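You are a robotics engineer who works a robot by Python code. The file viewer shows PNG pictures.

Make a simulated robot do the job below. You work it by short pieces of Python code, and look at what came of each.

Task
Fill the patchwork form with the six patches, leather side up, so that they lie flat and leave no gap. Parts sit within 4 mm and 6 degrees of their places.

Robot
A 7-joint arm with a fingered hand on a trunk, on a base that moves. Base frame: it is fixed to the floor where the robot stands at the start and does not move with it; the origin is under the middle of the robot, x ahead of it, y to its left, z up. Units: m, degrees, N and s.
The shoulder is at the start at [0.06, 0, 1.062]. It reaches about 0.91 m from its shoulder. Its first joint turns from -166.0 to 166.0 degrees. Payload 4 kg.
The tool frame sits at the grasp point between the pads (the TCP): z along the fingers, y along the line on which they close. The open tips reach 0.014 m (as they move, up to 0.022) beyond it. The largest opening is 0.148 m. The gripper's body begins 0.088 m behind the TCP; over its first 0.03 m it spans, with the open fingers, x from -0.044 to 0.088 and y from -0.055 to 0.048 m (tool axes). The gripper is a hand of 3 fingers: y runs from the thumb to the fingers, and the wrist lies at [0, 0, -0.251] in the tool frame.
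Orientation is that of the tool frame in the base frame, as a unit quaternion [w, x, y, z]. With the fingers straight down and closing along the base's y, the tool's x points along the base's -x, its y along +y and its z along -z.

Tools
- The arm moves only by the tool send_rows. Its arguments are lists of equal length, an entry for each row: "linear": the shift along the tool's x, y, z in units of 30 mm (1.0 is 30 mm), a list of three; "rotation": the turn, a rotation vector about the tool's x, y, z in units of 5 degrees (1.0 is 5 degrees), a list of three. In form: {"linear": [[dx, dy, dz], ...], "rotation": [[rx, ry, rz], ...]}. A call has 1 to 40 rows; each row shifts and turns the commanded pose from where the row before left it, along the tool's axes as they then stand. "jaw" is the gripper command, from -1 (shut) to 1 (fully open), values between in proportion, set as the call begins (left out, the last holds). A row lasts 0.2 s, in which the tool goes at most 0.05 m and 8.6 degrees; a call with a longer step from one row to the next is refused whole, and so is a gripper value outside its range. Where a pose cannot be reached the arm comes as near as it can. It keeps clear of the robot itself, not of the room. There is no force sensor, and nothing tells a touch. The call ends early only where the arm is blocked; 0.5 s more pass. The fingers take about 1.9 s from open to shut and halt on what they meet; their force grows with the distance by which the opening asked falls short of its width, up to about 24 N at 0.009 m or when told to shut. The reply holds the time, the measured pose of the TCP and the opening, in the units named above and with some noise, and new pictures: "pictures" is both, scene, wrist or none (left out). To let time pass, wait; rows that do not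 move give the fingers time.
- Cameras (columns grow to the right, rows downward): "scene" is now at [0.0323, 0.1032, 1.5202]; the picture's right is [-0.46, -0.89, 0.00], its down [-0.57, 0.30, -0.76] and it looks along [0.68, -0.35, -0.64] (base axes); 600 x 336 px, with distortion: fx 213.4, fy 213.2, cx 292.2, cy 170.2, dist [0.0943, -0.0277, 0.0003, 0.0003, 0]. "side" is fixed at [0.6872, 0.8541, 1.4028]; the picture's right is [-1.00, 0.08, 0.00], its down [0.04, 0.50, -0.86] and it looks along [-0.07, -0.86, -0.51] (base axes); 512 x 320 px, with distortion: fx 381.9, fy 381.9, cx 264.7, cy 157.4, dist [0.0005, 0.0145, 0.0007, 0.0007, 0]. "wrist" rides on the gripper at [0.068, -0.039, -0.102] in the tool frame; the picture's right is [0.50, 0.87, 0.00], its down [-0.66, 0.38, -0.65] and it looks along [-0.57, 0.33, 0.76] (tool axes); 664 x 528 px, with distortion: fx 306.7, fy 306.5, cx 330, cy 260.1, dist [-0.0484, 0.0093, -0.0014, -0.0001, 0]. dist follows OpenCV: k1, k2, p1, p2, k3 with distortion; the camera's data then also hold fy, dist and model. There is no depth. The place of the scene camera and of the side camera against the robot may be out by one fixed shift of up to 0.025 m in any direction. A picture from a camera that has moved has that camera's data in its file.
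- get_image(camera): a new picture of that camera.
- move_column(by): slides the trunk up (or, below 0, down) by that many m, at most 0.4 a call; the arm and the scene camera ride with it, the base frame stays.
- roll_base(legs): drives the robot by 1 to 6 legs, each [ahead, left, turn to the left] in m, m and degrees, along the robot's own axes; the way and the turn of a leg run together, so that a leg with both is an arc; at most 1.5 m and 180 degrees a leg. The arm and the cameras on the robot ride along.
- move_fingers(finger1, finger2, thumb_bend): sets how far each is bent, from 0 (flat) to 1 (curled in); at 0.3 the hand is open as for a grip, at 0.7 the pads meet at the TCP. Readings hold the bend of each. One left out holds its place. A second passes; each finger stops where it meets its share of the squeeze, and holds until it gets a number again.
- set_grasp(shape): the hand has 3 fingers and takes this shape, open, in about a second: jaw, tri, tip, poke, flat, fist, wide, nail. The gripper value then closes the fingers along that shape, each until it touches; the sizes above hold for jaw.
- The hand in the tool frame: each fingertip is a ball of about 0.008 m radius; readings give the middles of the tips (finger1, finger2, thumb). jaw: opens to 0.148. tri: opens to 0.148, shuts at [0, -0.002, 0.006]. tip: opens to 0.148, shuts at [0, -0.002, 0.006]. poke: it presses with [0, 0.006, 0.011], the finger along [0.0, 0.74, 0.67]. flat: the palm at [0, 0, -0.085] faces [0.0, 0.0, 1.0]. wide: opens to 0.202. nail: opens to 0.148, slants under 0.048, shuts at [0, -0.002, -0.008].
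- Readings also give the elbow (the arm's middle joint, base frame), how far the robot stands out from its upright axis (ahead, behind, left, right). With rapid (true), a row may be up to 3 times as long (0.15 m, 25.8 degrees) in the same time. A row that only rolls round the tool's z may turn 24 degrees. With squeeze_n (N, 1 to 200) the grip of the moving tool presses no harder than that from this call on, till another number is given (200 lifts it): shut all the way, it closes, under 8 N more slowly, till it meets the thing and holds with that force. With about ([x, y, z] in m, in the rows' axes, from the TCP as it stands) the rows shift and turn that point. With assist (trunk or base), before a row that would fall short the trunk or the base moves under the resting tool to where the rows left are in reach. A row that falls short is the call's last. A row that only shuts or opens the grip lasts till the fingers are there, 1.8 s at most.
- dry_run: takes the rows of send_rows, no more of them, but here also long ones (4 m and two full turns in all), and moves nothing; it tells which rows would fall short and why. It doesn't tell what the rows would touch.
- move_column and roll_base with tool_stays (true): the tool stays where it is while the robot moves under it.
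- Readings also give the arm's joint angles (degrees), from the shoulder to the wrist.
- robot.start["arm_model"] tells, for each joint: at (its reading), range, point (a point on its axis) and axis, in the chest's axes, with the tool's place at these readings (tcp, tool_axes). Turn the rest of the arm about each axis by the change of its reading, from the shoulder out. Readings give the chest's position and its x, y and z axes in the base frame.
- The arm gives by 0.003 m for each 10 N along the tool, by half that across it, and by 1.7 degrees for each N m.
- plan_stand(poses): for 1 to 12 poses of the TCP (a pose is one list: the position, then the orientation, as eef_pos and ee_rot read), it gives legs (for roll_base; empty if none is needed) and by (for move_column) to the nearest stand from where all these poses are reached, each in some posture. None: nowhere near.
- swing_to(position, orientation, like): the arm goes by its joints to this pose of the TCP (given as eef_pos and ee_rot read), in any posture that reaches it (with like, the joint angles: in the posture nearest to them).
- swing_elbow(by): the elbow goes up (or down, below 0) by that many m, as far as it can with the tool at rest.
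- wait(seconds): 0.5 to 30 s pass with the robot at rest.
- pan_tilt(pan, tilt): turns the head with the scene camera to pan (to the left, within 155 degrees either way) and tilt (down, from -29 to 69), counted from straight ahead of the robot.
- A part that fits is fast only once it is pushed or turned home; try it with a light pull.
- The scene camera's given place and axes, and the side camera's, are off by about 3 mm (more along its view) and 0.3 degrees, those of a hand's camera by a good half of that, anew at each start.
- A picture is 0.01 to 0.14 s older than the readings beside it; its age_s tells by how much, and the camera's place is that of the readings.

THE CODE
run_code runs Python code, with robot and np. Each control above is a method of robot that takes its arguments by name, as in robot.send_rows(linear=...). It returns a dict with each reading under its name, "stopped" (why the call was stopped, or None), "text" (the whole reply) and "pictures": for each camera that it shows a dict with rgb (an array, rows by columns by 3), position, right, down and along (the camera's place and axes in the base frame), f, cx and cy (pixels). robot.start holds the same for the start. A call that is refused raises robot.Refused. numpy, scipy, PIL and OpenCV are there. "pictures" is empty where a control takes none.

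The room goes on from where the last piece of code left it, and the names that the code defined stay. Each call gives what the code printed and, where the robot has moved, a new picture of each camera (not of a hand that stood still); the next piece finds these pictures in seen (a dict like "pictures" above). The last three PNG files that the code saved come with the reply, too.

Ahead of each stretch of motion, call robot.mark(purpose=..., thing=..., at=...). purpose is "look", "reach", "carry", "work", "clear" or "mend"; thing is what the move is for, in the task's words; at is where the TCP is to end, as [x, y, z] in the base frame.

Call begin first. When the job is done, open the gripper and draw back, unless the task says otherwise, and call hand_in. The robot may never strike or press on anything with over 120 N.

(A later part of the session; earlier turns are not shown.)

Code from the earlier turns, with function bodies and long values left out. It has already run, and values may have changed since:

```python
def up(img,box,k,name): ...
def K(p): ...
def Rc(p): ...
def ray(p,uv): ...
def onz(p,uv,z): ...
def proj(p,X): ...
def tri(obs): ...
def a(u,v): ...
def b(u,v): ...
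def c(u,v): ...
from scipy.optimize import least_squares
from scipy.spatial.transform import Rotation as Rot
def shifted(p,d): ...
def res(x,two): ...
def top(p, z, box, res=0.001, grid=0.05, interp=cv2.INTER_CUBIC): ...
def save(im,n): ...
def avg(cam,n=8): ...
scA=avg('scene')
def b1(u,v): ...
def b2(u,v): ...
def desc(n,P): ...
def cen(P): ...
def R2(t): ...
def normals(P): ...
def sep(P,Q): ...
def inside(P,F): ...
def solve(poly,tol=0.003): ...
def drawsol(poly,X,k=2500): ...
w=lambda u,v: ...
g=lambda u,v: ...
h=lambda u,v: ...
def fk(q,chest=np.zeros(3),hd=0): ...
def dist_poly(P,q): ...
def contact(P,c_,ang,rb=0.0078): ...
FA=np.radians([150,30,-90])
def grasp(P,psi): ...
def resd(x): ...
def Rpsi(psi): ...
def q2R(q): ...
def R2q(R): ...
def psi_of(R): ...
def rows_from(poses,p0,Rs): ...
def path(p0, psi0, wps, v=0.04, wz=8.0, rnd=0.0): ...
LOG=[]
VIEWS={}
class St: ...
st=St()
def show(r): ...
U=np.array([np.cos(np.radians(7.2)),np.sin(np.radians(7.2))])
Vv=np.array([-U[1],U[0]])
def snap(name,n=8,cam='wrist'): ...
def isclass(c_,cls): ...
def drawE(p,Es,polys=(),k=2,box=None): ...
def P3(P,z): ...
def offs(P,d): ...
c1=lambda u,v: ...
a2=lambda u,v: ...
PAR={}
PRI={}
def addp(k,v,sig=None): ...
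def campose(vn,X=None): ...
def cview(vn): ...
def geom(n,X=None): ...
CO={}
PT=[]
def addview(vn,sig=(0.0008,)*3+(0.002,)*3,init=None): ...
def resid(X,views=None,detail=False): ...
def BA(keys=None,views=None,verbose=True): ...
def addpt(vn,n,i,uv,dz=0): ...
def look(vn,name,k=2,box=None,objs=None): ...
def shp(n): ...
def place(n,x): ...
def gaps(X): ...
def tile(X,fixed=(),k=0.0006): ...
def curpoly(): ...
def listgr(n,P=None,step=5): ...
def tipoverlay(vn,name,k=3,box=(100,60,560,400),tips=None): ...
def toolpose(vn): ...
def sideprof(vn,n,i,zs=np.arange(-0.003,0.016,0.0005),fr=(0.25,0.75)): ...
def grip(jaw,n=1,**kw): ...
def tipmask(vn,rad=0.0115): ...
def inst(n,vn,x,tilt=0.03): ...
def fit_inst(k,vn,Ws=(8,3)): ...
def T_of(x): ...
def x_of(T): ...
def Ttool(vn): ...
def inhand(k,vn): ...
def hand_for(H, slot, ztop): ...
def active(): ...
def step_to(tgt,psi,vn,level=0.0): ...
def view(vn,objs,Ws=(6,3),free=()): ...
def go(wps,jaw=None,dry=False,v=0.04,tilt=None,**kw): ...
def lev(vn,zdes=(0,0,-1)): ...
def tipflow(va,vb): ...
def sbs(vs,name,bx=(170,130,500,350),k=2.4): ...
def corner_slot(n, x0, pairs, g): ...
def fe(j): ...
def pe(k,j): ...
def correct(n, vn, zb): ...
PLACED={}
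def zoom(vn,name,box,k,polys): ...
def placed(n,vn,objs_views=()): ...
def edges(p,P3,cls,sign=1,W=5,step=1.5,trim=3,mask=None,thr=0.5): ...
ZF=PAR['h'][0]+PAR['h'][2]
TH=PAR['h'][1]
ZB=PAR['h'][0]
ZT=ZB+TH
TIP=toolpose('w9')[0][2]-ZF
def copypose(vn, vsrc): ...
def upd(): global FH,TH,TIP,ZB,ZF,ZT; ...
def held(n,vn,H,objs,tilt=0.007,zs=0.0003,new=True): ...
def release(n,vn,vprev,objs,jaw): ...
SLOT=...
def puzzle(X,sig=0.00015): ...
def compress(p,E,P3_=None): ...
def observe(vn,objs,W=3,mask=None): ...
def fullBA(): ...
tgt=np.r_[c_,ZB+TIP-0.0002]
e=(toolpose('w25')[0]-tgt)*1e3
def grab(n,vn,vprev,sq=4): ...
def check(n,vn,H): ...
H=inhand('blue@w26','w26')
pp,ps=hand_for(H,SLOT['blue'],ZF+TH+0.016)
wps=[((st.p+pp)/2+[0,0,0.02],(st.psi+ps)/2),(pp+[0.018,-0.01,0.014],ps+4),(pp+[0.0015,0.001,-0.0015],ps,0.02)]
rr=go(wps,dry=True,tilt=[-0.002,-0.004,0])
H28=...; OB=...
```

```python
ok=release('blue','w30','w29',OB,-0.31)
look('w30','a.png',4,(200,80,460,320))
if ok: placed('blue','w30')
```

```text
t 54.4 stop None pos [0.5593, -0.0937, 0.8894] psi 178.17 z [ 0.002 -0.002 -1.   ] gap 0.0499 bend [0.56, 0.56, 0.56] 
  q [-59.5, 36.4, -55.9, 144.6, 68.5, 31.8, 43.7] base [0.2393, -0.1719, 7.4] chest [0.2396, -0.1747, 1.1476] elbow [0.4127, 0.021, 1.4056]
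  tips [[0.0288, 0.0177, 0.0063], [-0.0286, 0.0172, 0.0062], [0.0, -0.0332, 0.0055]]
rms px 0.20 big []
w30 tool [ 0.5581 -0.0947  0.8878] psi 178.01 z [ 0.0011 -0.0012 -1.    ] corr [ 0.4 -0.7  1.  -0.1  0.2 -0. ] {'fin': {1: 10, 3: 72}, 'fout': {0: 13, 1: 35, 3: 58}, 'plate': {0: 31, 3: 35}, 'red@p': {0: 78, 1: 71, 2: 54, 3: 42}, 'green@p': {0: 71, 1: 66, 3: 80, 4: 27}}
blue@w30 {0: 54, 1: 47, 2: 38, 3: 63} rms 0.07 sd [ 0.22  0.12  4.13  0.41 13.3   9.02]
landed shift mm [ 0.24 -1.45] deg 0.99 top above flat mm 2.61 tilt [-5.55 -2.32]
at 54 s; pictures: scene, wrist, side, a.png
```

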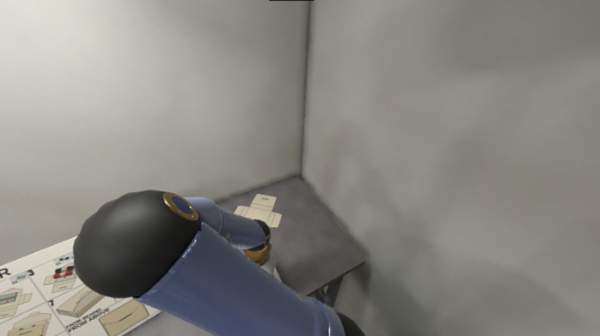

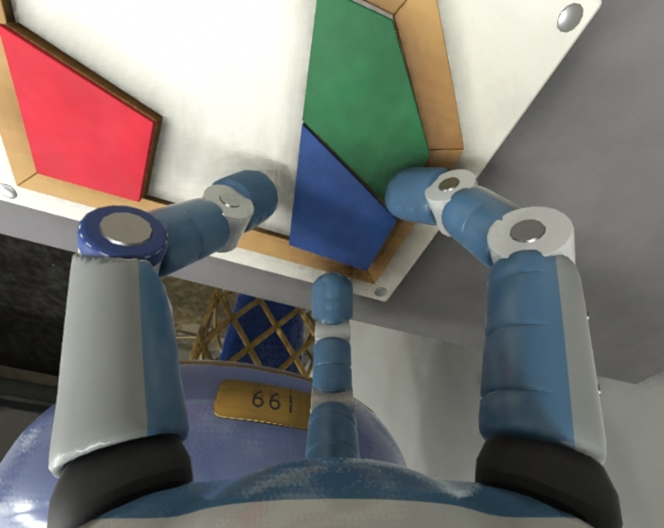

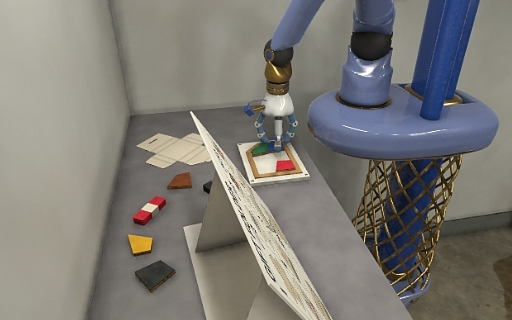

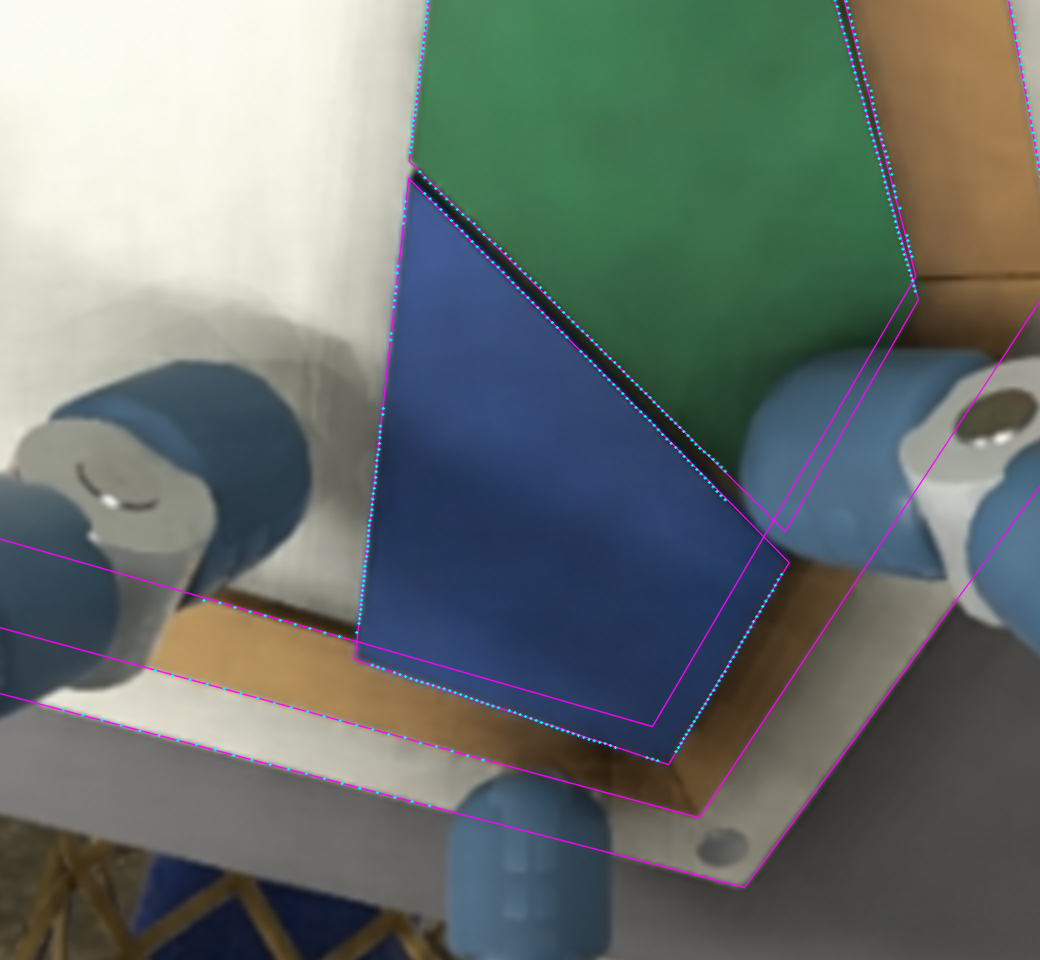

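```python
Q=geom('blue@w30'); n_=T_of(PAR['blue@w30'])[:3,2]; B_=Q-n_*TH
print('top z',((Q[:,2]-ZF)*1e3).round(1),'bottom z',((B_[:,2]-ZF)*1e3).round(1))
F=PAR['fin'].reshape(-1,2); nF=normals(F)
print('bottom vertices to frame edges (mm, + inside)\n',(-((B_[None,:,:2]-F[:,None])*nF[:,None]).sum(-1)*1e3).round(1)[1:3])
pt,nn=pe('green@p',1); print('to green top',((pt-Q[:,:2])@nn*1e3).round(1),'bottom',((pt-B_[:,:2])@nn*1e3).round(1))
tp,Rt=toolpose('w30')
def seg_d(X,Q):
    best=(9,None)
    for i in range(len(Q)):
        A,B=Q[i],Q[(i+1)%len(Q)]; t=np.clip((X-A)@(B-A)/((B-A)@(B-A)),0,1); c_=A+t*(B-A); d=np.linalg.norm(X-c_)
        if d<best[0]: best=(d,c_,i,t)
    return best
for dz in(0,0.001):
  for nm,d in dict(f1=[.866,.5,0],f2=[-.866,.5,0],th=[0,-1,0]).items():
    for r_ in np.arange(0.034,0.010,-0.0002):
        X=tp+Rt@(np.array(d)*r_+[0,0,TIP-0.0075+dz]); b_=seg_d(X,Q)
        if b_[0]<0.0075: print(dz,nm,'r',round(r_,4),'edge',b_[2],round(b_[3],2),'alpha',np.degrees(np.arcsin((X[2]-b_[1][2])/b_[0])).round(0)); break
    else: print(dz,nm,'passes over')
print(np.array([[L['bend'][0],np.hypot(*L['fingertips'][0][:2])] for L in LOG[::4]]).round(4))
```

```text
top z [10.2  9.7 13.9 14.7] bottom z [0.9 0.4 4.6 5.4]
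bottom vertices to frame edges (mm, + inside)
 [[57.4  1.6  2.4 34.9]
 [49.8 39.4 -1.3 -0.6]]
to green top [ 0.9 47.5 29.9  0.7] bottom [ 0.3 46.9 29.3  0. ]
0 f1 r 0.0296 edge 3 0.17 alpha 35.0
0 f2 r 0.0256 edge 1 0.59 alpha 53.0
0 th passes over
0.001 f1 r 0.0302 edge 3 0.17 alpha 26.0
0.001 f2 r 0.0268 edge 1 0.6 alpha 41.0
0.001 th r 0.0216 edge 0 0.57 alpha 73.0
[[0.3    0.0812]
 [0.52   0.0417]
 [0.53   0.0402]
 [0.58   0.0318]
 [0.54   0.0366]
 [0.6    0.0283]
 [0.54   0.0382]
 [0.59   0.0275]]
at 54 s; pictures: none, as the robot has not moved
```

```python
robot.mark(purpose="mend",thing="blue patch",at=[float(tp[0]),float(tp[1]+0.002),float(tp[2]-0.001)])
CO['w30','blue@w30']=[]
r=robot.move_fingers(finger1=0.595,finger2=0.62); show(r); print(r['fingertips'])
def status(n,vn,x0,objs):
    view(vn,objs); k=inst(n,vn,x0,0.06); fit_inst(k,vn); x=PAR[k]
    print('shift mm',((x[:2]-x0[:2])*1e3).round(2),'deg',np.degrees(x[2]-x0[2]).round(2),'top above flat mm %.2f'%((x[3]-ZF-TH)*1e3),'tilt',np.degrees(x[4:]).round(2))
    Q=geom(k); B_=Q-T_of(x)[:3,2]*TH; print('  corners above flat',((Q[:,2]-ZF-TH)*1e3).round(1),'underside to frame',(inside(B_[:,:2],PAR['fin'].reshape(-1,2))*1e3).round(1),{m:round(float(sep(B_[:,:2],geom(q)[:,:2]))*1e3,1) for m,q in PLACED.items()})
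    return abs(x[3]-ZF-TH)<0.0011 and np.abs(x[4:]).max()<0.04
ok=status('blue','w31',PAR['blue@w30'],OB); look('w31','a.png',4,(200,80,460,320))
```

```text
t 55.5 stop None pos [0.5593, -0.0937, 0.8895] psi 178.17 z [ 0.002 -0.002 -1.   ] gap 0.0394 bend [0.58, 0.57, 0.56] 
  q [-59.5, 36.4, -55.9, 144.6, 68.5, 31.8, 43.7] base [0.2393, -0.1719, 7.4] chest [0.2396, -0.1747, 1.1476] elbow [0.4127, 0.021, 1.4056]
[[0.0261, 0.0155, 0.0059], [-0.0269, 0.016, 0.0064], [-0.0003, -0.0335, 0.0063]]
rms px 0.20 big []
w31 tool [ 0.5581 -0.0947  0.8878] psi 178.01 z [ 0.0011 -0.0013 -1.    ] corr [ 0.4 -0.7  0.9 -0.1  0.2  0. ] {'fin': {1: 10, 3: 76}, 'fout': {0: 13, 1: 34, 3: 58}, 'plate': {0: 32, 3: 34}, 'red@p': {0: 78, 1: 70, 2: 54, 3: 42}, 'green@p': {0: 71, 1: 59, 2: 9, 3: 79, 4: 27}}
blue@w31 {0: 57, 1: 42, 2: 33, 3: 54} rms 0.05 sd [ 0.23  0.12  4.26  0.43 12.95  9.87]
shift mm [-0.01  0.02] deg 0.01 top above flat mm 2.60 tilt [-5.7  -2.38]
  corners above flat [0.8 0.3 4.6 5.4] underside to frame [101.    1.6  -1.3  20.4  40.6] {'red': 55.3, 'green': 0.0}
at 56 s; pictures: scene, wrist, side, a.png
```

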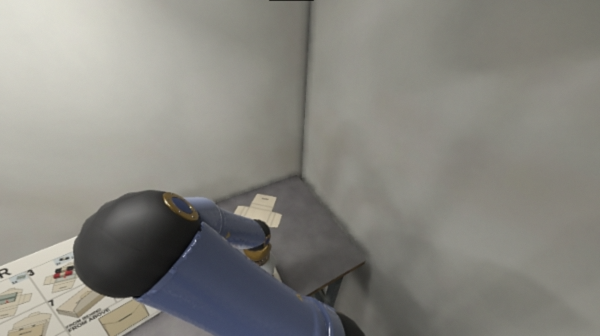

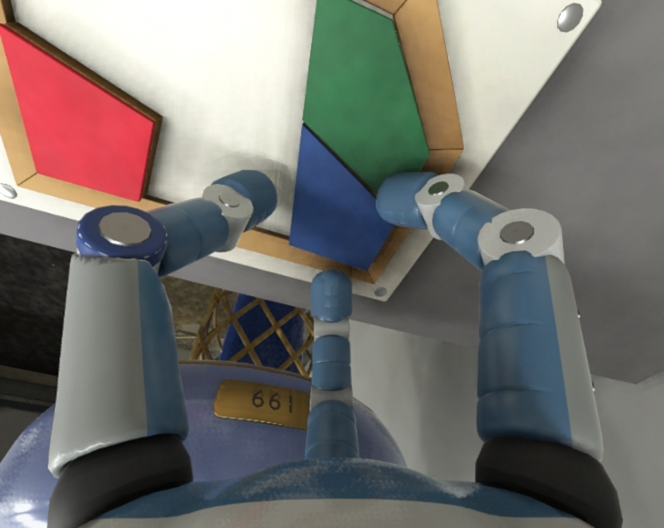

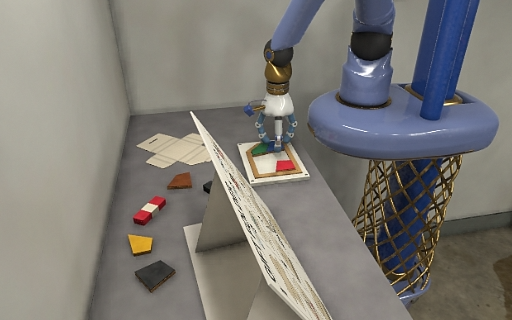

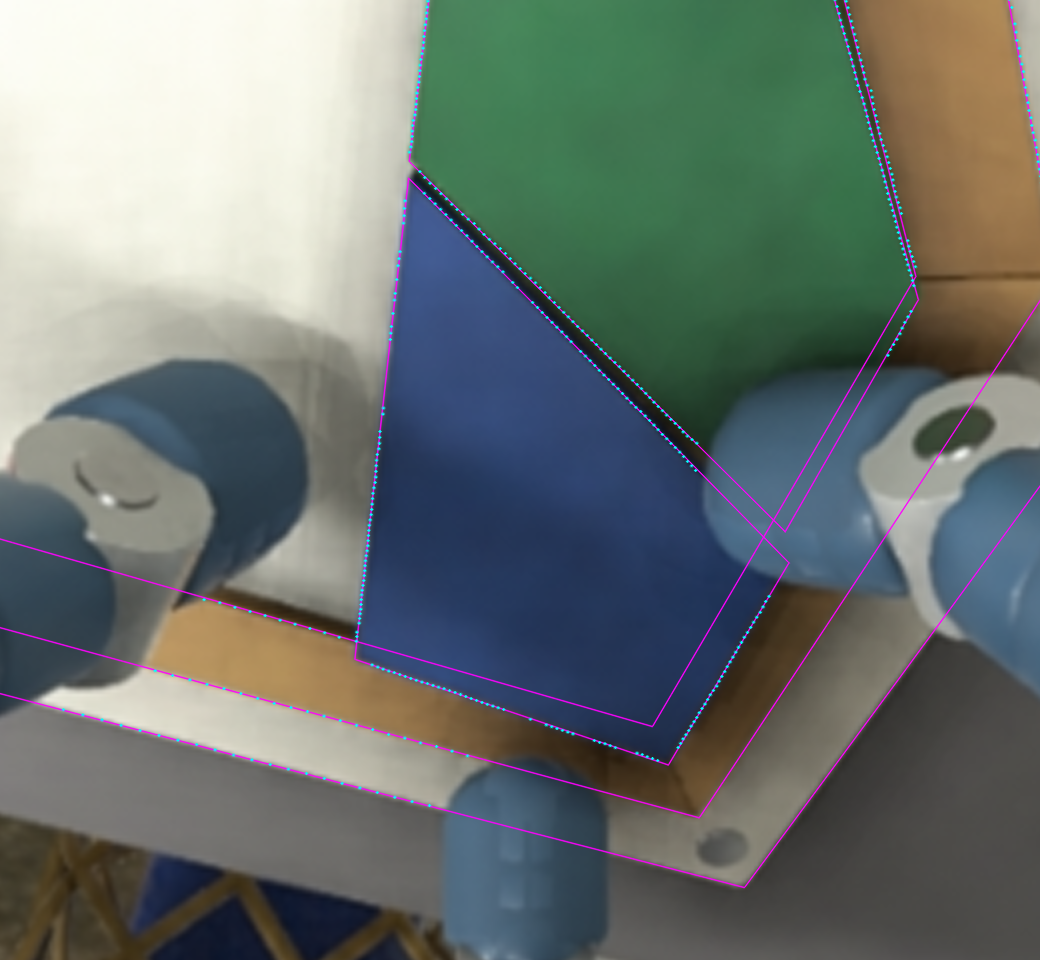

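```python
r=go([(st.p+[0,0.0025,-0.0007],st.psi)],v=0.005)
ok=status('blue','w32',PAR['blue@w31'],OB); look('w32','a.png',4,(200,80,460,320)); CO['w31','blue@w31']=[]
```

```text
t 56.6 stop None pos [0.5596, -0.0912, 0.8875] psi 178.17 z [ 0.002 -0.002 -1.   ] gap 0.039 bend [0.59, 0.59, 0.56] 
  q [-59.8, 36.6, -55.7, 144.4, 68.5, 31.8, 44.2] base [0.2393, -0.1719, 7.4] chest [0.2397, -0.1746, 1.1476] elbow [0.4107, 0.0203, 1.4069]
  rows 3 tips [[0.0243, 0.0135, 0.0055], [-0.0247, 0.0137, 0.0061], [-0.0003, -0.0335, 0.0063]]
rms px 0.21 big []
w32 tool [ 0.5586 -0.0918  0.8872] psi 178.05 z [ 0.0017 -0.0012 -1.    ] corr [-0.5 -0.7 -0.3  0.1  0.9 -1.4] {'fin': {1: 12, 3: 72, 4: 8}, 'fout': {0: 19, 1: 31, 3: 65}, 'plate': {0: 33, 3: 34}, 'red@p': {0: 79, 1: 79, 2: 47, 3: 36}, 'green@p': {0: 77, 1: 52, 3: 74, 4: 39}}
blue@w32 {0: 57, 1: 27, 2: 31, 3: 45} rms 0.06 sd [ 0.26  0.12  4.39  0.47 13.67 10.09]
shift mm [-0.07  0.16] deg -0.13 top above flat mm 2.74 tilt [-5.16 -2.59]
  corners above flat [1.3 0.5 4.4 5.4] underside to frame [100.8   1.6  -1.1  20.6  40.5] {'red': 55.1, 'green': 0.2}
at 57 s; pictures: scene, wrist, side, a.png
```

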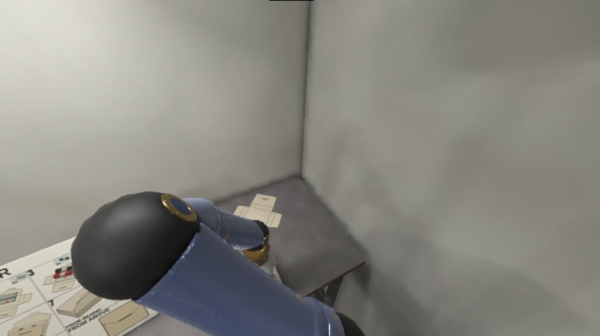

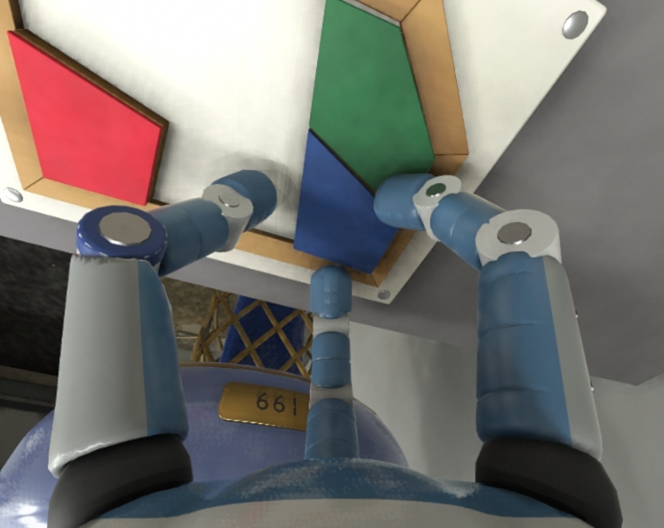

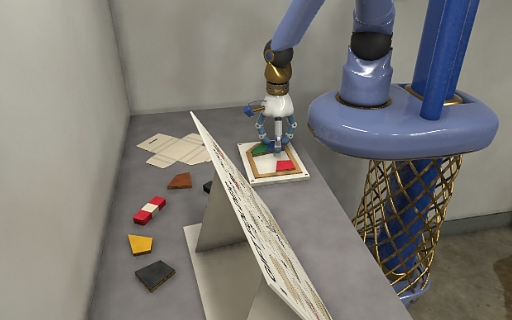

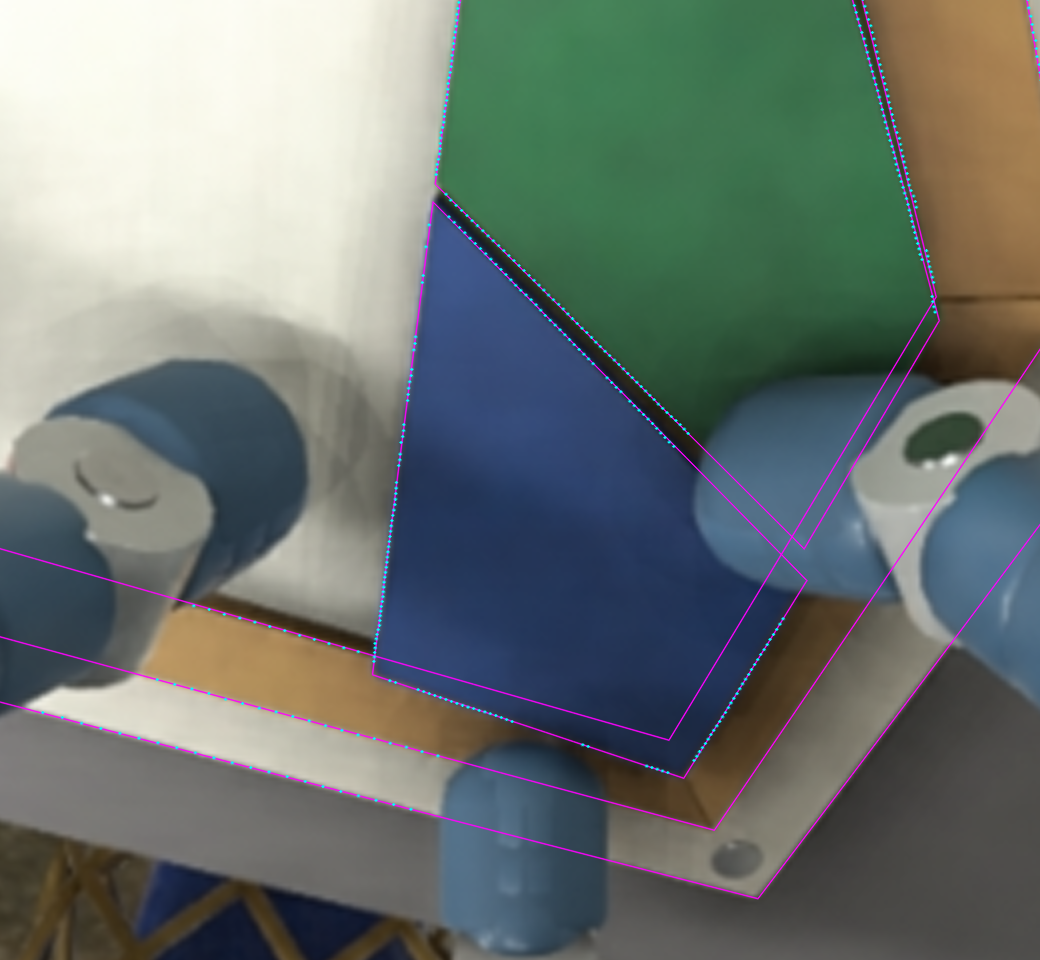

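```python
def tipinfo(vn,k):
    tp,Rt=toolpose(vn); Q=geom(k)
    for nm,t_ in zip(('f1','f2','th'),VIEWS[vn]['r']['fingertips']):
        X=tp+Rt@np.array(t_); d,i,c_,cd=dist_poly(Q[:,:2],X[:2]); b_=seg_d(np.r_[c_,ZF+TH],Q)
        print('  ',nm,'horizontal to edge',i,'%.1f'%(d*1e3),'corner %.1f'%(cd*1e3),'edge above tip bottom %.1f'%((b_[1][2]-(tp[2]-TIP))*1e3))
tipinfo('w32','blue@w32'); CO['w32','blue@w32']=[]
r=robot.move_fingers(finger1=0.62,finger2=0.635); show(r); print(r['fingertips'])
ok=status('blue','w33',PAR['blue@w32'],OB); tipinfo('w33','blue@w33'); look('w33','a.png',4,(200,80,460,320))
```

```text
f1 horizontal to edge 3 4.3 corner 13.5 edge above tip bottom 3.8
   f2 horizontal to edge 1 6.1 corner 19.3 edge above tip bottom 1.9
   th horizontal to edge 0 15.8 corner 27.3 edge above tip bottom 0.3
t 57.9 stop None pos [0.5592, -0.0915, 0.8874] psi 178.17 z [ 0.002 -0.002 -1.   ] gap 0.0363 bend [0.61, 0.61, 0.56] 
  q [-59.7, 36.5, -55.7, 144.4, 68.6, 31.8, 44.1] base [0.2393, -0.1719, 7.4] chest [0.2396, -0.1747, 1.1476] elbow [0.4107, 0.0203, 1.4069]
[[0.0217, 0.0129, 0.0063], [-0.0216, 0.0126, 0.0064], [-0.0003, -0.0335, 0.0063]]
rms px 0.21 big []
w33 tool [ 0.5583 -0.0921  0.8871] psi 178.02 z [ 1.2e-03 -9.0e-04 -1.0e+00] corr [-0.5 -0.8 -0.4  0.2  1.4 -1.3] {'fin': {1: 11, 3: 80, 4: 8}, 'fout': {0: 18, 1: 31, 2: 9, 3: 62}, 'plate': {0: 34, 3: 35}, 'red@p': {0: 79, 1: 79, 2: 48, 3: 37}, 'green@p': {0: 76, 1: 51, 2: 10, 3: 72, 4: 36}}
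blue@w33 {0: 64, 1: 28, 2: 21, 3: 49} rms 0.12 sd [ 0.31  0.14  3.81  0.6  12.06 12.04]
shift mm [-0.89  0.88] deg -1.52 top above flat mm 0.71 tilt [ 0.4  -0.92]
  corners above flat [1.4 0.4 0.2 0.7] underside to frame [99.7  0.8  1.2 22.8 40.8] {'red': 53.7, 'green': 1.0}
   f1 horizontal to edge 3 2.5 corner 13.1 edge above tip bottom 0.4
   f2 horizontal to edge 1 2.3 corner 18.0 edge above tip bottom -0.2
   th horizontal to edge 0 14.7 corner 28.0 edge above tip bottom 0.4
at 58 s; pictures: scene, wrist, side, a.png
```

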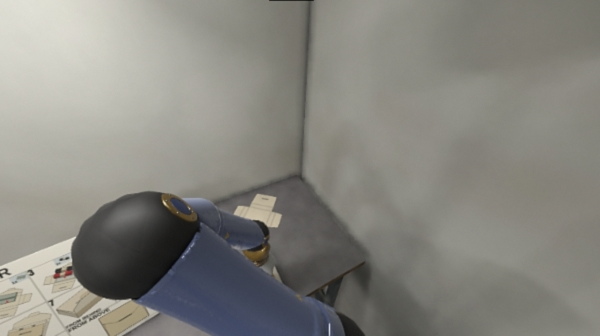

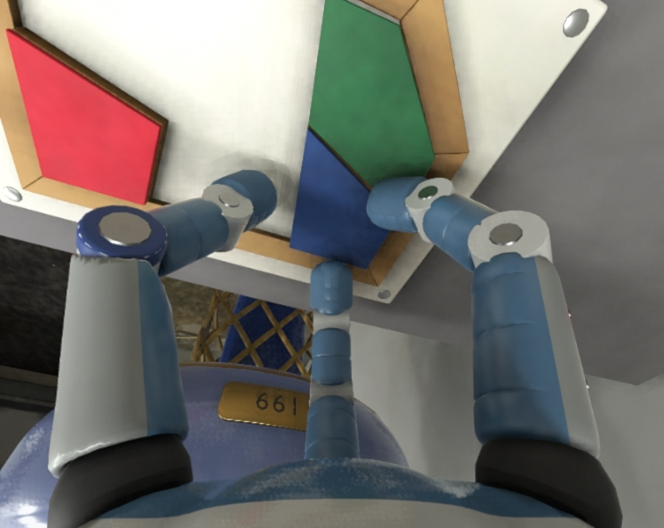

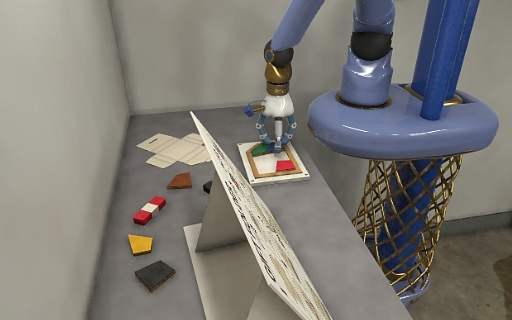

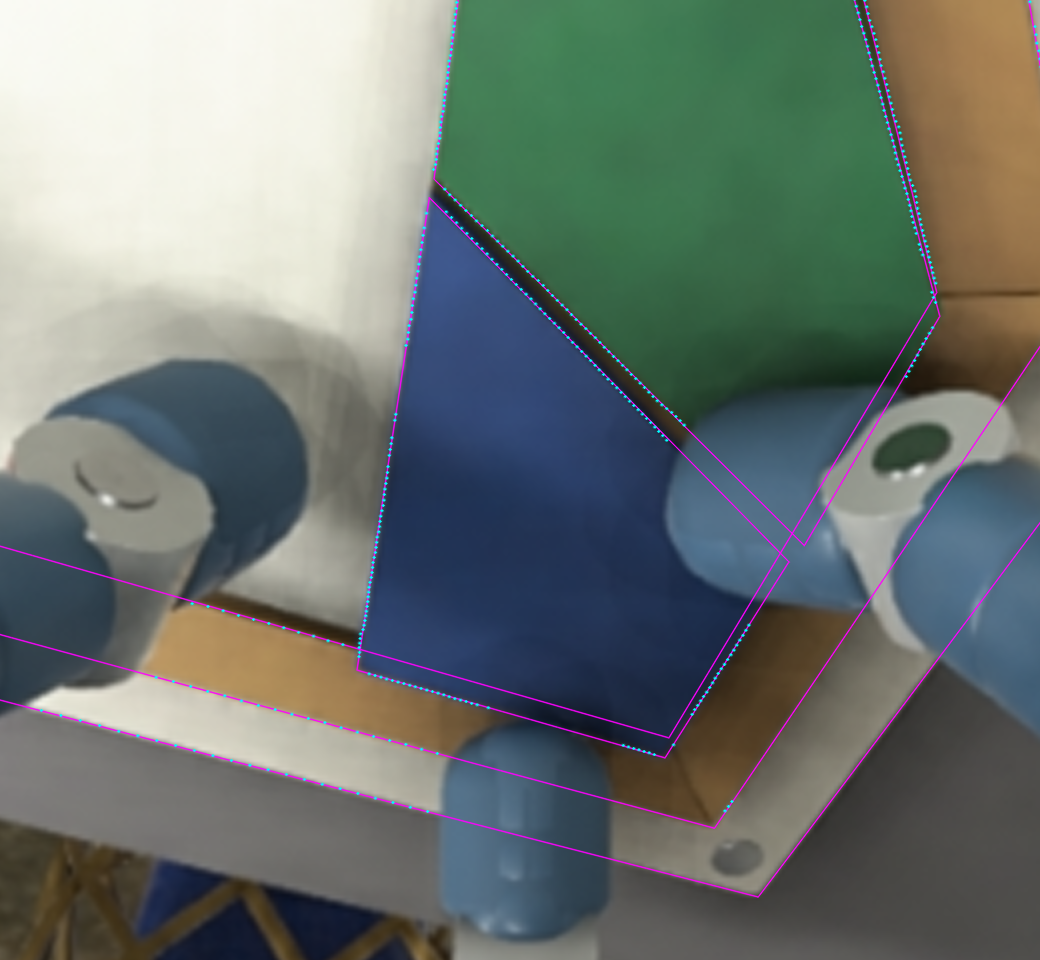

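```python
placed('blue','w33'); OB=['fin','fout','plate','red@p','green@p','blue@p']
Sv=cview('s0')
# calibrate the start scene view on known things
VIEWS['c0']=scA; addview('c0',(0.02,)*3+(0.005,)*3,np.r_[PAR['v_s0'][:3],0,0,0])
for i,uv in enumerate([a(750,427),a(652,317),a(423,418),a(508,558)]): addpt('c0','plate',i,uv)
BA(['v_c0'],['c0']); PT[:]=[x for x in PT if x[0]!='c0']; observe('c0',['plate','red','brown','green','blue'],2); BA(['v_c0'],['c0']); print(PAR['v_c0'].round(4),PAR['v_s0'].round(4))
for kk in list(CO):
    if kk[0]=='c0': CO[kk]=[]
Cv=cview('c0'); uvw=lambda P:np.c_[np.atleast_2d(P)[:,:2]@U,np.atleast_2d(P)[:,:2]@Vv,np.atleast_2d(P)[:,2]].round(3)
X,e=tri([(Cv,np.array(g(399,360))),(Sv,np.array(h(573,334)))]); print('poster top right',X,uvw(X),e); PA=X
PB=onz(Sv,[h(806,851)],X[2])[0]; print('top left',uvw(PB))
print('bottom front',uvw(onz(Cv,[g(503,553),g(95,785)],ZB)))
print('base plate',uvw(onz(Sv,[h(552,681),h(618,958)],ZB+0.003)),'strut foot',uvw(onz(Sv,[h(586,756)],ZB+0.003)))
print('table back edge side',uvw(onz(Sv,[h(391,346),h(330,650),h(265,950)],ZB)))
print('table back edge wrist',uvw(onz(cview('w24'),[[453,341],[535,210],[655,75]],ZB)),uvw(onz(cview('w23'),[[453,315],[535,203],[650,10]],ZB)))
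print('black,yellow,brown',[uvw(np.r_[cen(PAR[n].reshape(-1,2)),ZT]) for n in('black','yellow','brown')])
q=cview('w23'); tp,Rt=toolpose('w23'); d=ray(q,[[112,228],[63,232]])@Rt; o_=Rt.T@(q['position']-tp); print('knuckle',(o_+d*((0.011-o_[0])/d[:,0])[:,None]).round(3))
bx=(-0.3,0.8,-0.3,0.9)
save(np.vstack([np.hstack([top(cview(v),0,bx,0.0025,0.2) for v in vs]) for vs in(('w1','w7','w20'),('w12','c0','s0'))]),'a.png')
```

```text
rms px 0.21 big []
placed blue [ 0.56043231 -0.09422953 -1.41334597] gaps to frame [99.7  0.4  1.1 22.9 41.3] {'red@p': np.float64(53.7), 'green@p': np.float64(1.5)}
rms px 0.19 big []
rms px 0.12 big []
[-0.01   -0.01   -0.0106 -0.0022  0.0038 -0.0008] [-0.0139 -0.0042 -0.0111  0.0005  0.0045 -0.0009]
poster top right [0.75237109 0.1988449  1.11257412] [[0.771 0.103 1.113]] [array([-0. , -0.1]), array([0.1, 0.1])]
top left [[0.719 0.519 1.113]]
bottom front [[0.624 0.086 0.851]
 [0.573 0.501 0.851]]
base plate [[0.81  0.111 0.854]
 [0.782 0.347 0.854]] strut foot [[0.791 0.191 0.854]]
table back edge side [[ 0.975 -0.52   0.851]
 [ 0.97   0.039  0.851]
 [ 0.97   0.3    0.851]]
table back edge wrist [[ 0.976 -0.517  0.851]
 [ 0.967 -0.416  0.851]
 [ 0.975 -0.359  0.851]] [[ 0.979 -0.518  0.851]
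 [ 0.981 -0.425  0.851]
 [ 0.974 -0.344  0.851]]
black,yellow,brown [array([[0.865, 0.236, 0.86 ]]), array([[0.897, 0.15 , 0.86 ]]), array([[ 0.811, -0.063,  0.86 ]])]
knuckle [[ 0.011 -0.062 -0.047]
 [ 0.011 -0.068 -0.053]]
at 58 s; pictures: a.png
```

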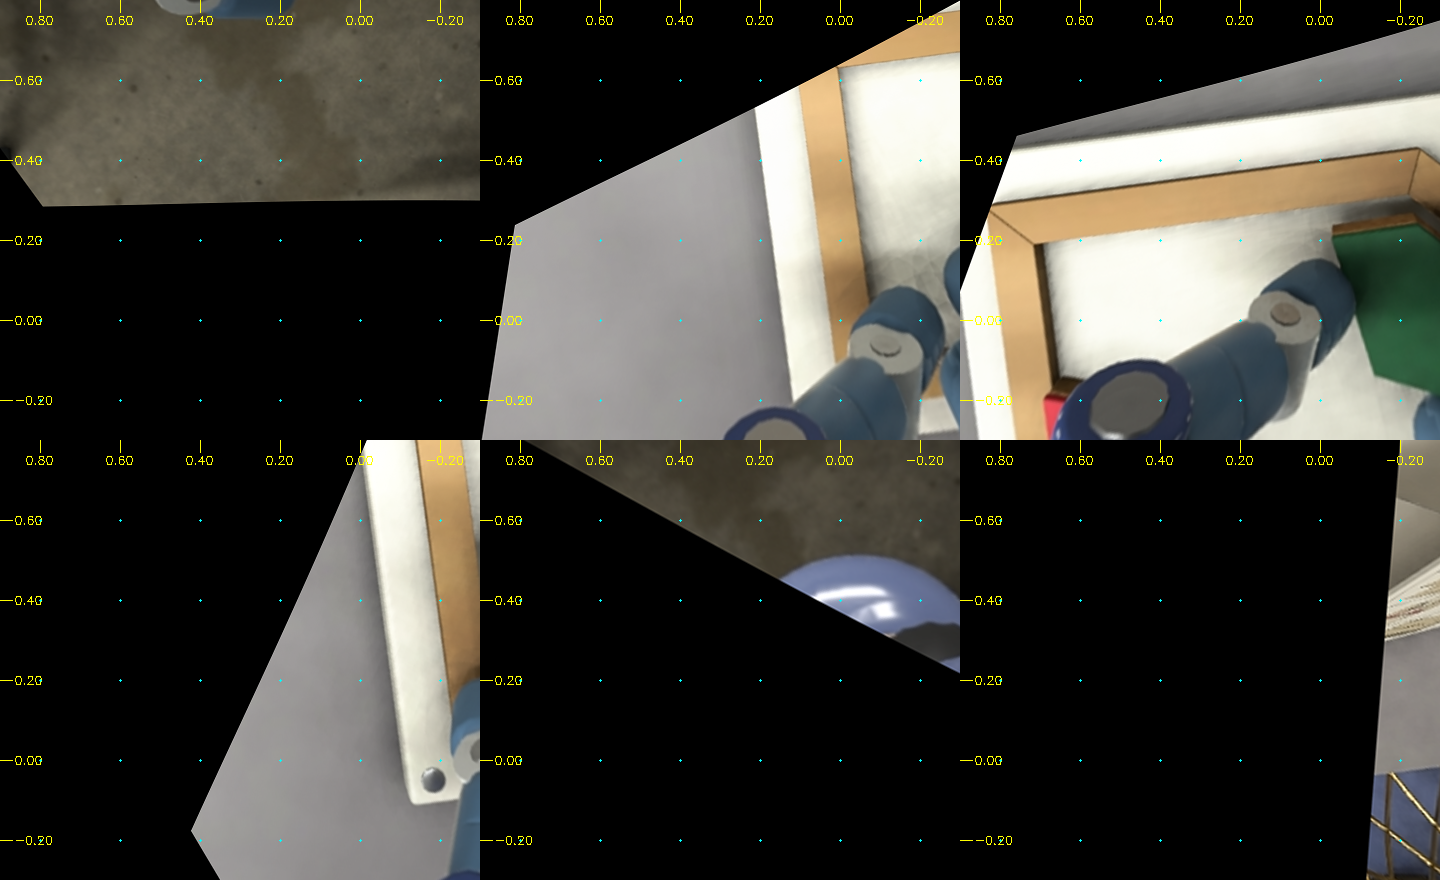

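```python
robot.mark(purpose="look",thing="floor on the way to the black patch",at=[float(x) for x in st.r['eef_pos']])
r=robot.pan_tilt(pan=20,tilt=60); show(r)
p=r['pictures']['scene']; p=shifted(p,PAR['v_c0'][:3])
save(top(p,0,(-0.4,0.8,-0.3,1.0),0.002,0.1),'a.png')
```

```text
t 59.4 stop None pos [0.5592, -0.0915, 0.8874] psi 178.17 z [ 0.002 -0.002 -1.   ] gap 0.0343 bend [0.62, 0.63, 0.56] 
  q [-59.7, 36.5, -55.7, 144.5, 68.6, 31.8, 44.1] base [0.2393, -0.1719, 7.4] chest [0.2396, -0.1747, 1.1476] elbow [0.4107, 0.0203, 1.4069]
at 59 s; pictures: scene, wrist, side, a.png
```

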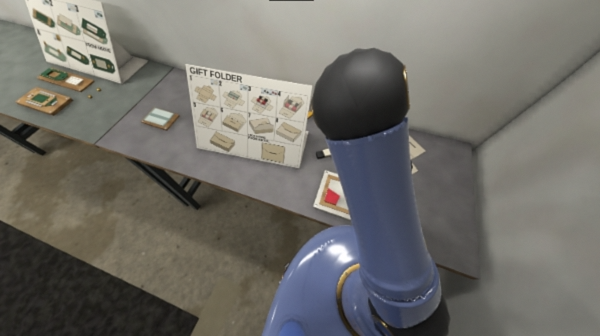

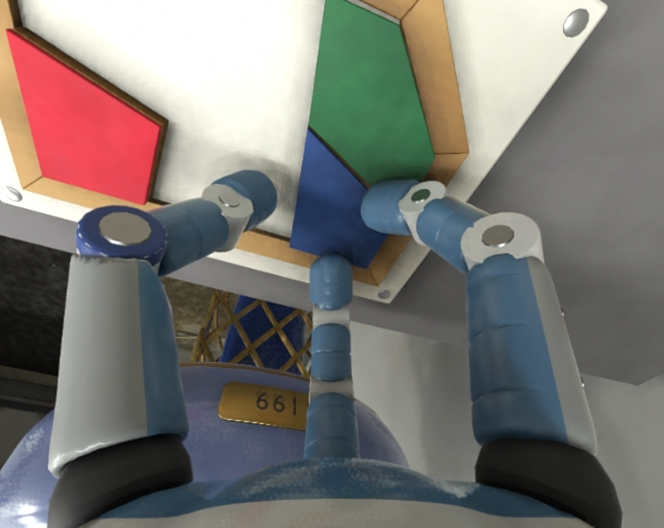

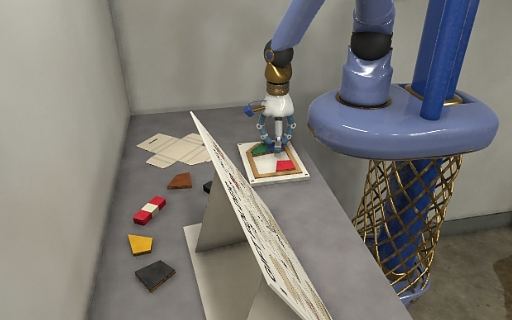

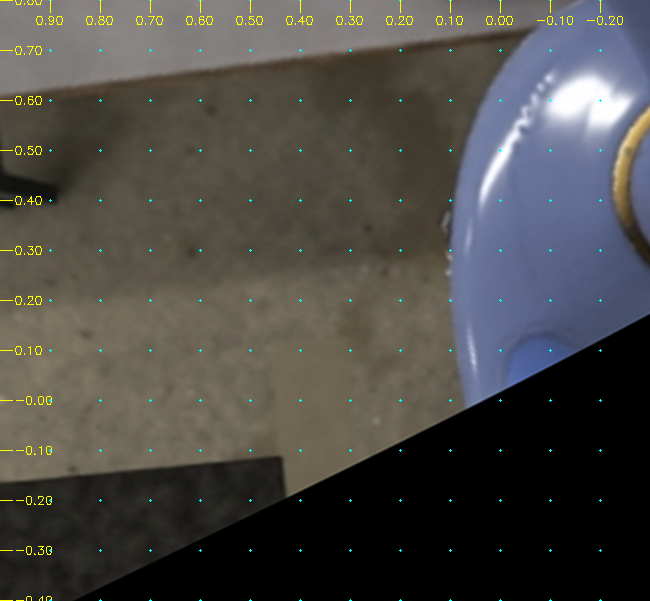

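```python
Pk=PAR['black'].reshape(-1,2)
def grasp_uneq(P,psi,dr):
    # finger1 and finger2 at one radius, the thumb dr nearer
    c0=cen(P)
    def f(x):
        r_=[contact(P,c0+x/1000,np.radians(psi)+a_)[0] for a_ in FA]; return np.array([r_[0]-r_[1],r_[0]-r_[2]-dr])*1000
    o=least_squares(f,[0,0],bounds=(-16,16)); c_=c0+o.x/1000
    return c_,[contact(P,c_,np.radians(psi)+a_) for a_ in FA]
for psi in(-126,-130,-134,-138):
    for dr in(0.010,0.013,0.016):
        c_,cs=grasp_uneq(Pk,psi,dr); print(psi,dr,((c_-cen(Pk))*1e3).round(1),'r',[round(k[0]*1e3,1) for k in cs],'mis',[round(k[1]) for k in cs],'corner',[round(k[2]*1e3) for k in cs],'edge',[k[3] for k in cs])
def arm_clear(r,dz=0):
    _,_,pts,axs=fk(r['joint angles'],np.array(r['chest position']),r['robot x, y, heading'][2])
    E=PA+np.linspace(0,1,200)[:,None]*(PB-PA); out=[]
    for t_ in np.arange(0,0.33,0.01):
        X=pts[5]-axs[4]*t_+[0,0,dz]; out.append(np.linalg.norm(E-X,axis=1).min()-np.interp(t_,[0,0.1,0.19,0.33],[0.034,0.034,0.043,0.043]))
    return min(out),np.degrees(np.arcsin(-axs[4][2]))
W=lambda u,v,z:np.r_[u*U+v*Vv,z]
PSIK=-132; cK,_=grasp_uneq(Pk,PSIK,0.013); print(uvw(np.r_[cK,0]))
P1=W(0.858,cK@Vv-0.37,0.95)
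wps=[(st.p+[0,0,0.02],st.psi,0.015),(st.p+[0.04,0.005,0.05],st.psi+8,0.03),(P1,PSIK)]
rr=go(wps,dry=True,tilt=[0,-0.003,0])
if 'every row is in reach' in rr['text']:
    robot.mark(purpose="reach",thing="black patch",at=[float(cK[0]),float(cK[1]),0.866])
    r=go(wps,tilt=[0,-0.003,0],jaw=0.0,squeeze_n=4); print(arm_clear(r))
    view('w34',['brown'],(8,3)); look('w34','a.png',2)
```

```text
-126 0.01 [-5.  -0.5] r [37.3, 37.3, 27.3] mis [16, -28, -5] corner [21, 0, 22] edge [3, 1, 0]
-126 0.013 [-7.   1.5] r [37.5, 37.5, 24.5] mis [16, -35, -5] corner [24, 2, 22] edge [3, 1, 0]
-126 0.016 [-8.9  3.4] r [37.8, 37.8, 21.8] mis [16, -35, -5] corner [27, 4, 23] edge [3, 1, 0]
-130 0.01 [-4.5  0.5] r [37.0, 37.0, 27.0] mis [20, -31, -1] corner [19, 2, 25] edge [3, 1, 0]
-130 0.013 [-6.4  2.5] r [37.2, 37.2, 24.2] mis [20, -31, -1] corner [22, 4, 25] edge [3, 1, 0]
-130 0.016 [-8.4  4.4] r [37.5, 37.5, 21.5] mis [20, -31, -1] corner [25, 7, 25] edge [3, 1, 0]
-134 0.01 [-3.8  1.5] r [36.9, 36.9, 26.9] mis [24, -27, 3] corner [17, 4, 28] edge [3, 1, 0]
-134 0.013 [-5.8  3.4] r [37.1, 37.1, 24.1] mis [24, -27, 3] corner [20, 7, 28] edge [3, 1, 0]
-134 0.016 [-7.7  5.4] r [37.4, 37.4, 21.4] mis [24, -27, 3] corner [23, 9, 28] edge [3, 1, 0]
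-138 0.01 [-3.2  2.4] r [36.9, 36.9, 26.9] mis [28, -23, 7] corner [15, 7, 26] edge [3, 1, 0]
-138 0.013 [-5.1  4.4] r [37.2, 37.2, 24.2] mis [28, -23, 7] corner [18, 9, 26] edge [3, 1, 0]
-138 0.016 [-7.1  6.3] r [37.4, 37.4, 21.4] mis [28, -23, 7] corner [20, 12, 26] edge [3, 1, 0]
[[0.859 0.24  0.   ]]
13 every row is in reach
fingertips at the last pose, as now bent (base frame): [[0.889, -0.014, 0.947], [0.863, -0.043, 0.946], [0.842, 0.001, 0.947]]
t 62.5 stop None pos [0.8666, -0.023, 0.9501] psi -132.10 z [-8.0e-04  1.8e-03 -1.0e+00] gap 0.0732 bend [0.5, 0.5, 0.5] 
  q [-31.0, 60.8, -48.0, 67.4, 43.9, 69.5, 33.3] base [0.2393, -0.1719, 7.4] chest [0.2385, -0.1746, 1.147] elbow [0.5542, 0.0006, 1.2902]
  rows 13 tips [[0.0383, 0.0226, 0.0059], [-0.0389, 0.0223, 0.006], [0.0, -0.0447, 0.0057]]
(np.float64(0.2047013786493619), np.float64(20.594207272544466))
rms px 0.19 big []
w34 tool [ 0.8657 -0.023   0.9496] psi -132.02 z [-1.1e-03 -1.0e-04 -1.0e+00] corr [-1.3 -0.5 -2.  -0.  -0.2  1.1] {'brown': {0: 80, 1: 33, 2: 74, 3: 47}}
at 62 s; pictures: scene, wrist, side, a.png
```

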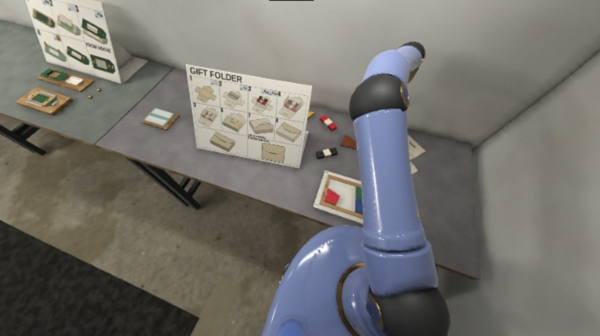

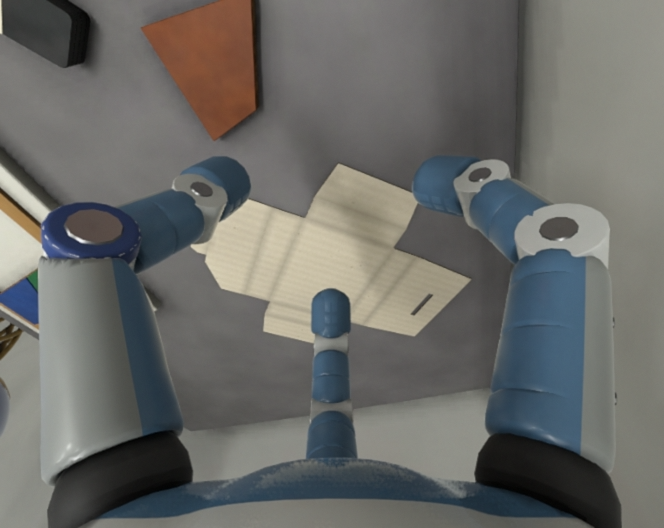

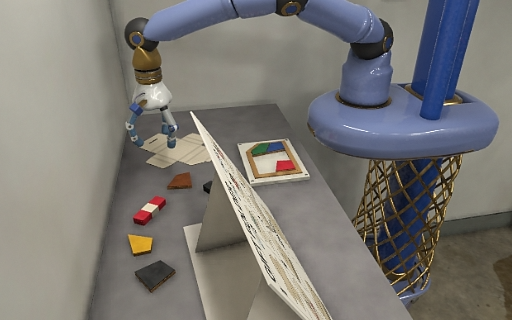

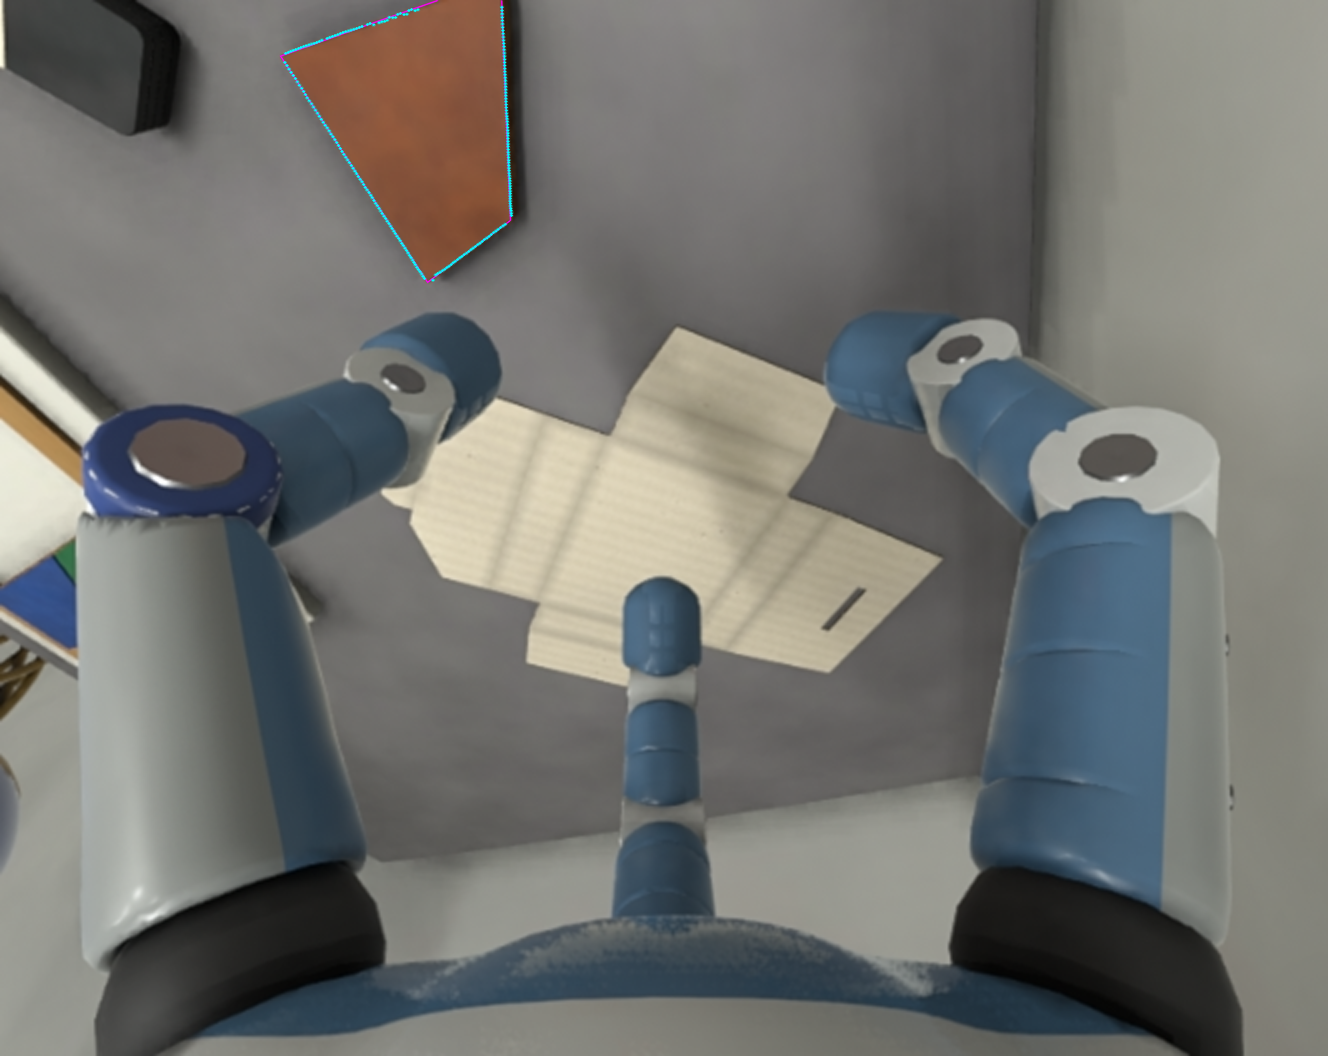

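```python
r0=dict(st.r); cl=[]
for d in np.linspace(0,0.37,12):
    rr=dict(r0); rr['chest position']=np.array(r0['chest position'])+np.r_[Vv*d,0]; cl.append(arm_clear(rr)[0])
print(np.round(cl,3))
if min(cl)>0.05:
    r=robot.roll_base(legs=[[0,0.37,0]]); show(r); print(r['text']); print(arm_clear(r))
    dh=r['robot x, y, heading'][2]-r0['robot x, y, heading'][2]
    Rz=Rot.from_euler('z',dh,degrees=True).as_matrix()
    st.p=Rz@(st.p-np.r_[r0['robot x, y, heading'][:2],0])+np.r_[r['robot x, y, heading'][:2],0]; st.R=Rz@st.R; st.psi+=dh; print(st.p)
    snap('w35'); addview('w35',(0.002,)*3+(0.002,)*3)
    q=cview('w35'); save(drawE(q,[],[(geom(n),(255,0,255)) for n in('black','yellow','brown')],2),'a.png')
```

```text
[0.205 0.178 0.152 0.127 0.106 0.09  0.081 0.08  0.082 0.083 0.085 0.087]
t 65.5 stop None pos [0.8218, 0.3382, 0.9505] psi -132.20 z [ 1.8e-03  8.0e-04 -1.0e+00] gap 0.0732 bend [0.5, 0.5, 0.5] 
  q [-31.1, 60.7, -48.0, 67.6, 44.0, 69.3, 33.2] base [0.1957, 0.1832, 7.2] chest [0.1943, 0.1858, 1.1478] elbow [0.5095, 0.3627, 1.2924]
t: 65.5
eef_pos: [0.8218, 0.3382, 0.9505]
ee_rot: [0.0, 0.914, 0.405, 0.001]
finger_gap: 0.0732
shape: jaw
bend: [0.5, 0.5, 0.5]
fingertips: [[0.0383, 0.0226, 0.0059], [-0.0389, 0.0223, 0.006], [0.0, -0.0447, 0.0057]]
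joint angles: [-31.1, 60.7, -48.0, 67.6, 44.0, 69.3, 33.2]
elbow: [0.5095, 0.3627, 1.2924]
trunk travel left (down, up): [-0.583, 0.007]
robot x, y, heading: [0.1957, 0.1832, 7.2]
stands out: [0.719, 0.302, 0.343, 0.311]
chest position: [0.1943, 0.1858, 1.1478]
chest axes: [[0.9921, 0.1256, -0.0001], [-0.1256, 0.9921, -0.0003], [0.0001, 0.0003, 1.0]]
head pan, tilt: [20.0, 59.9]
(np.float64(0.08765679101828343), np.float64(20.67046729333648))
[0.82447236 0.33127787 0.95      ]
at 66 s; pictures: scene, wrist, side, a.png
```

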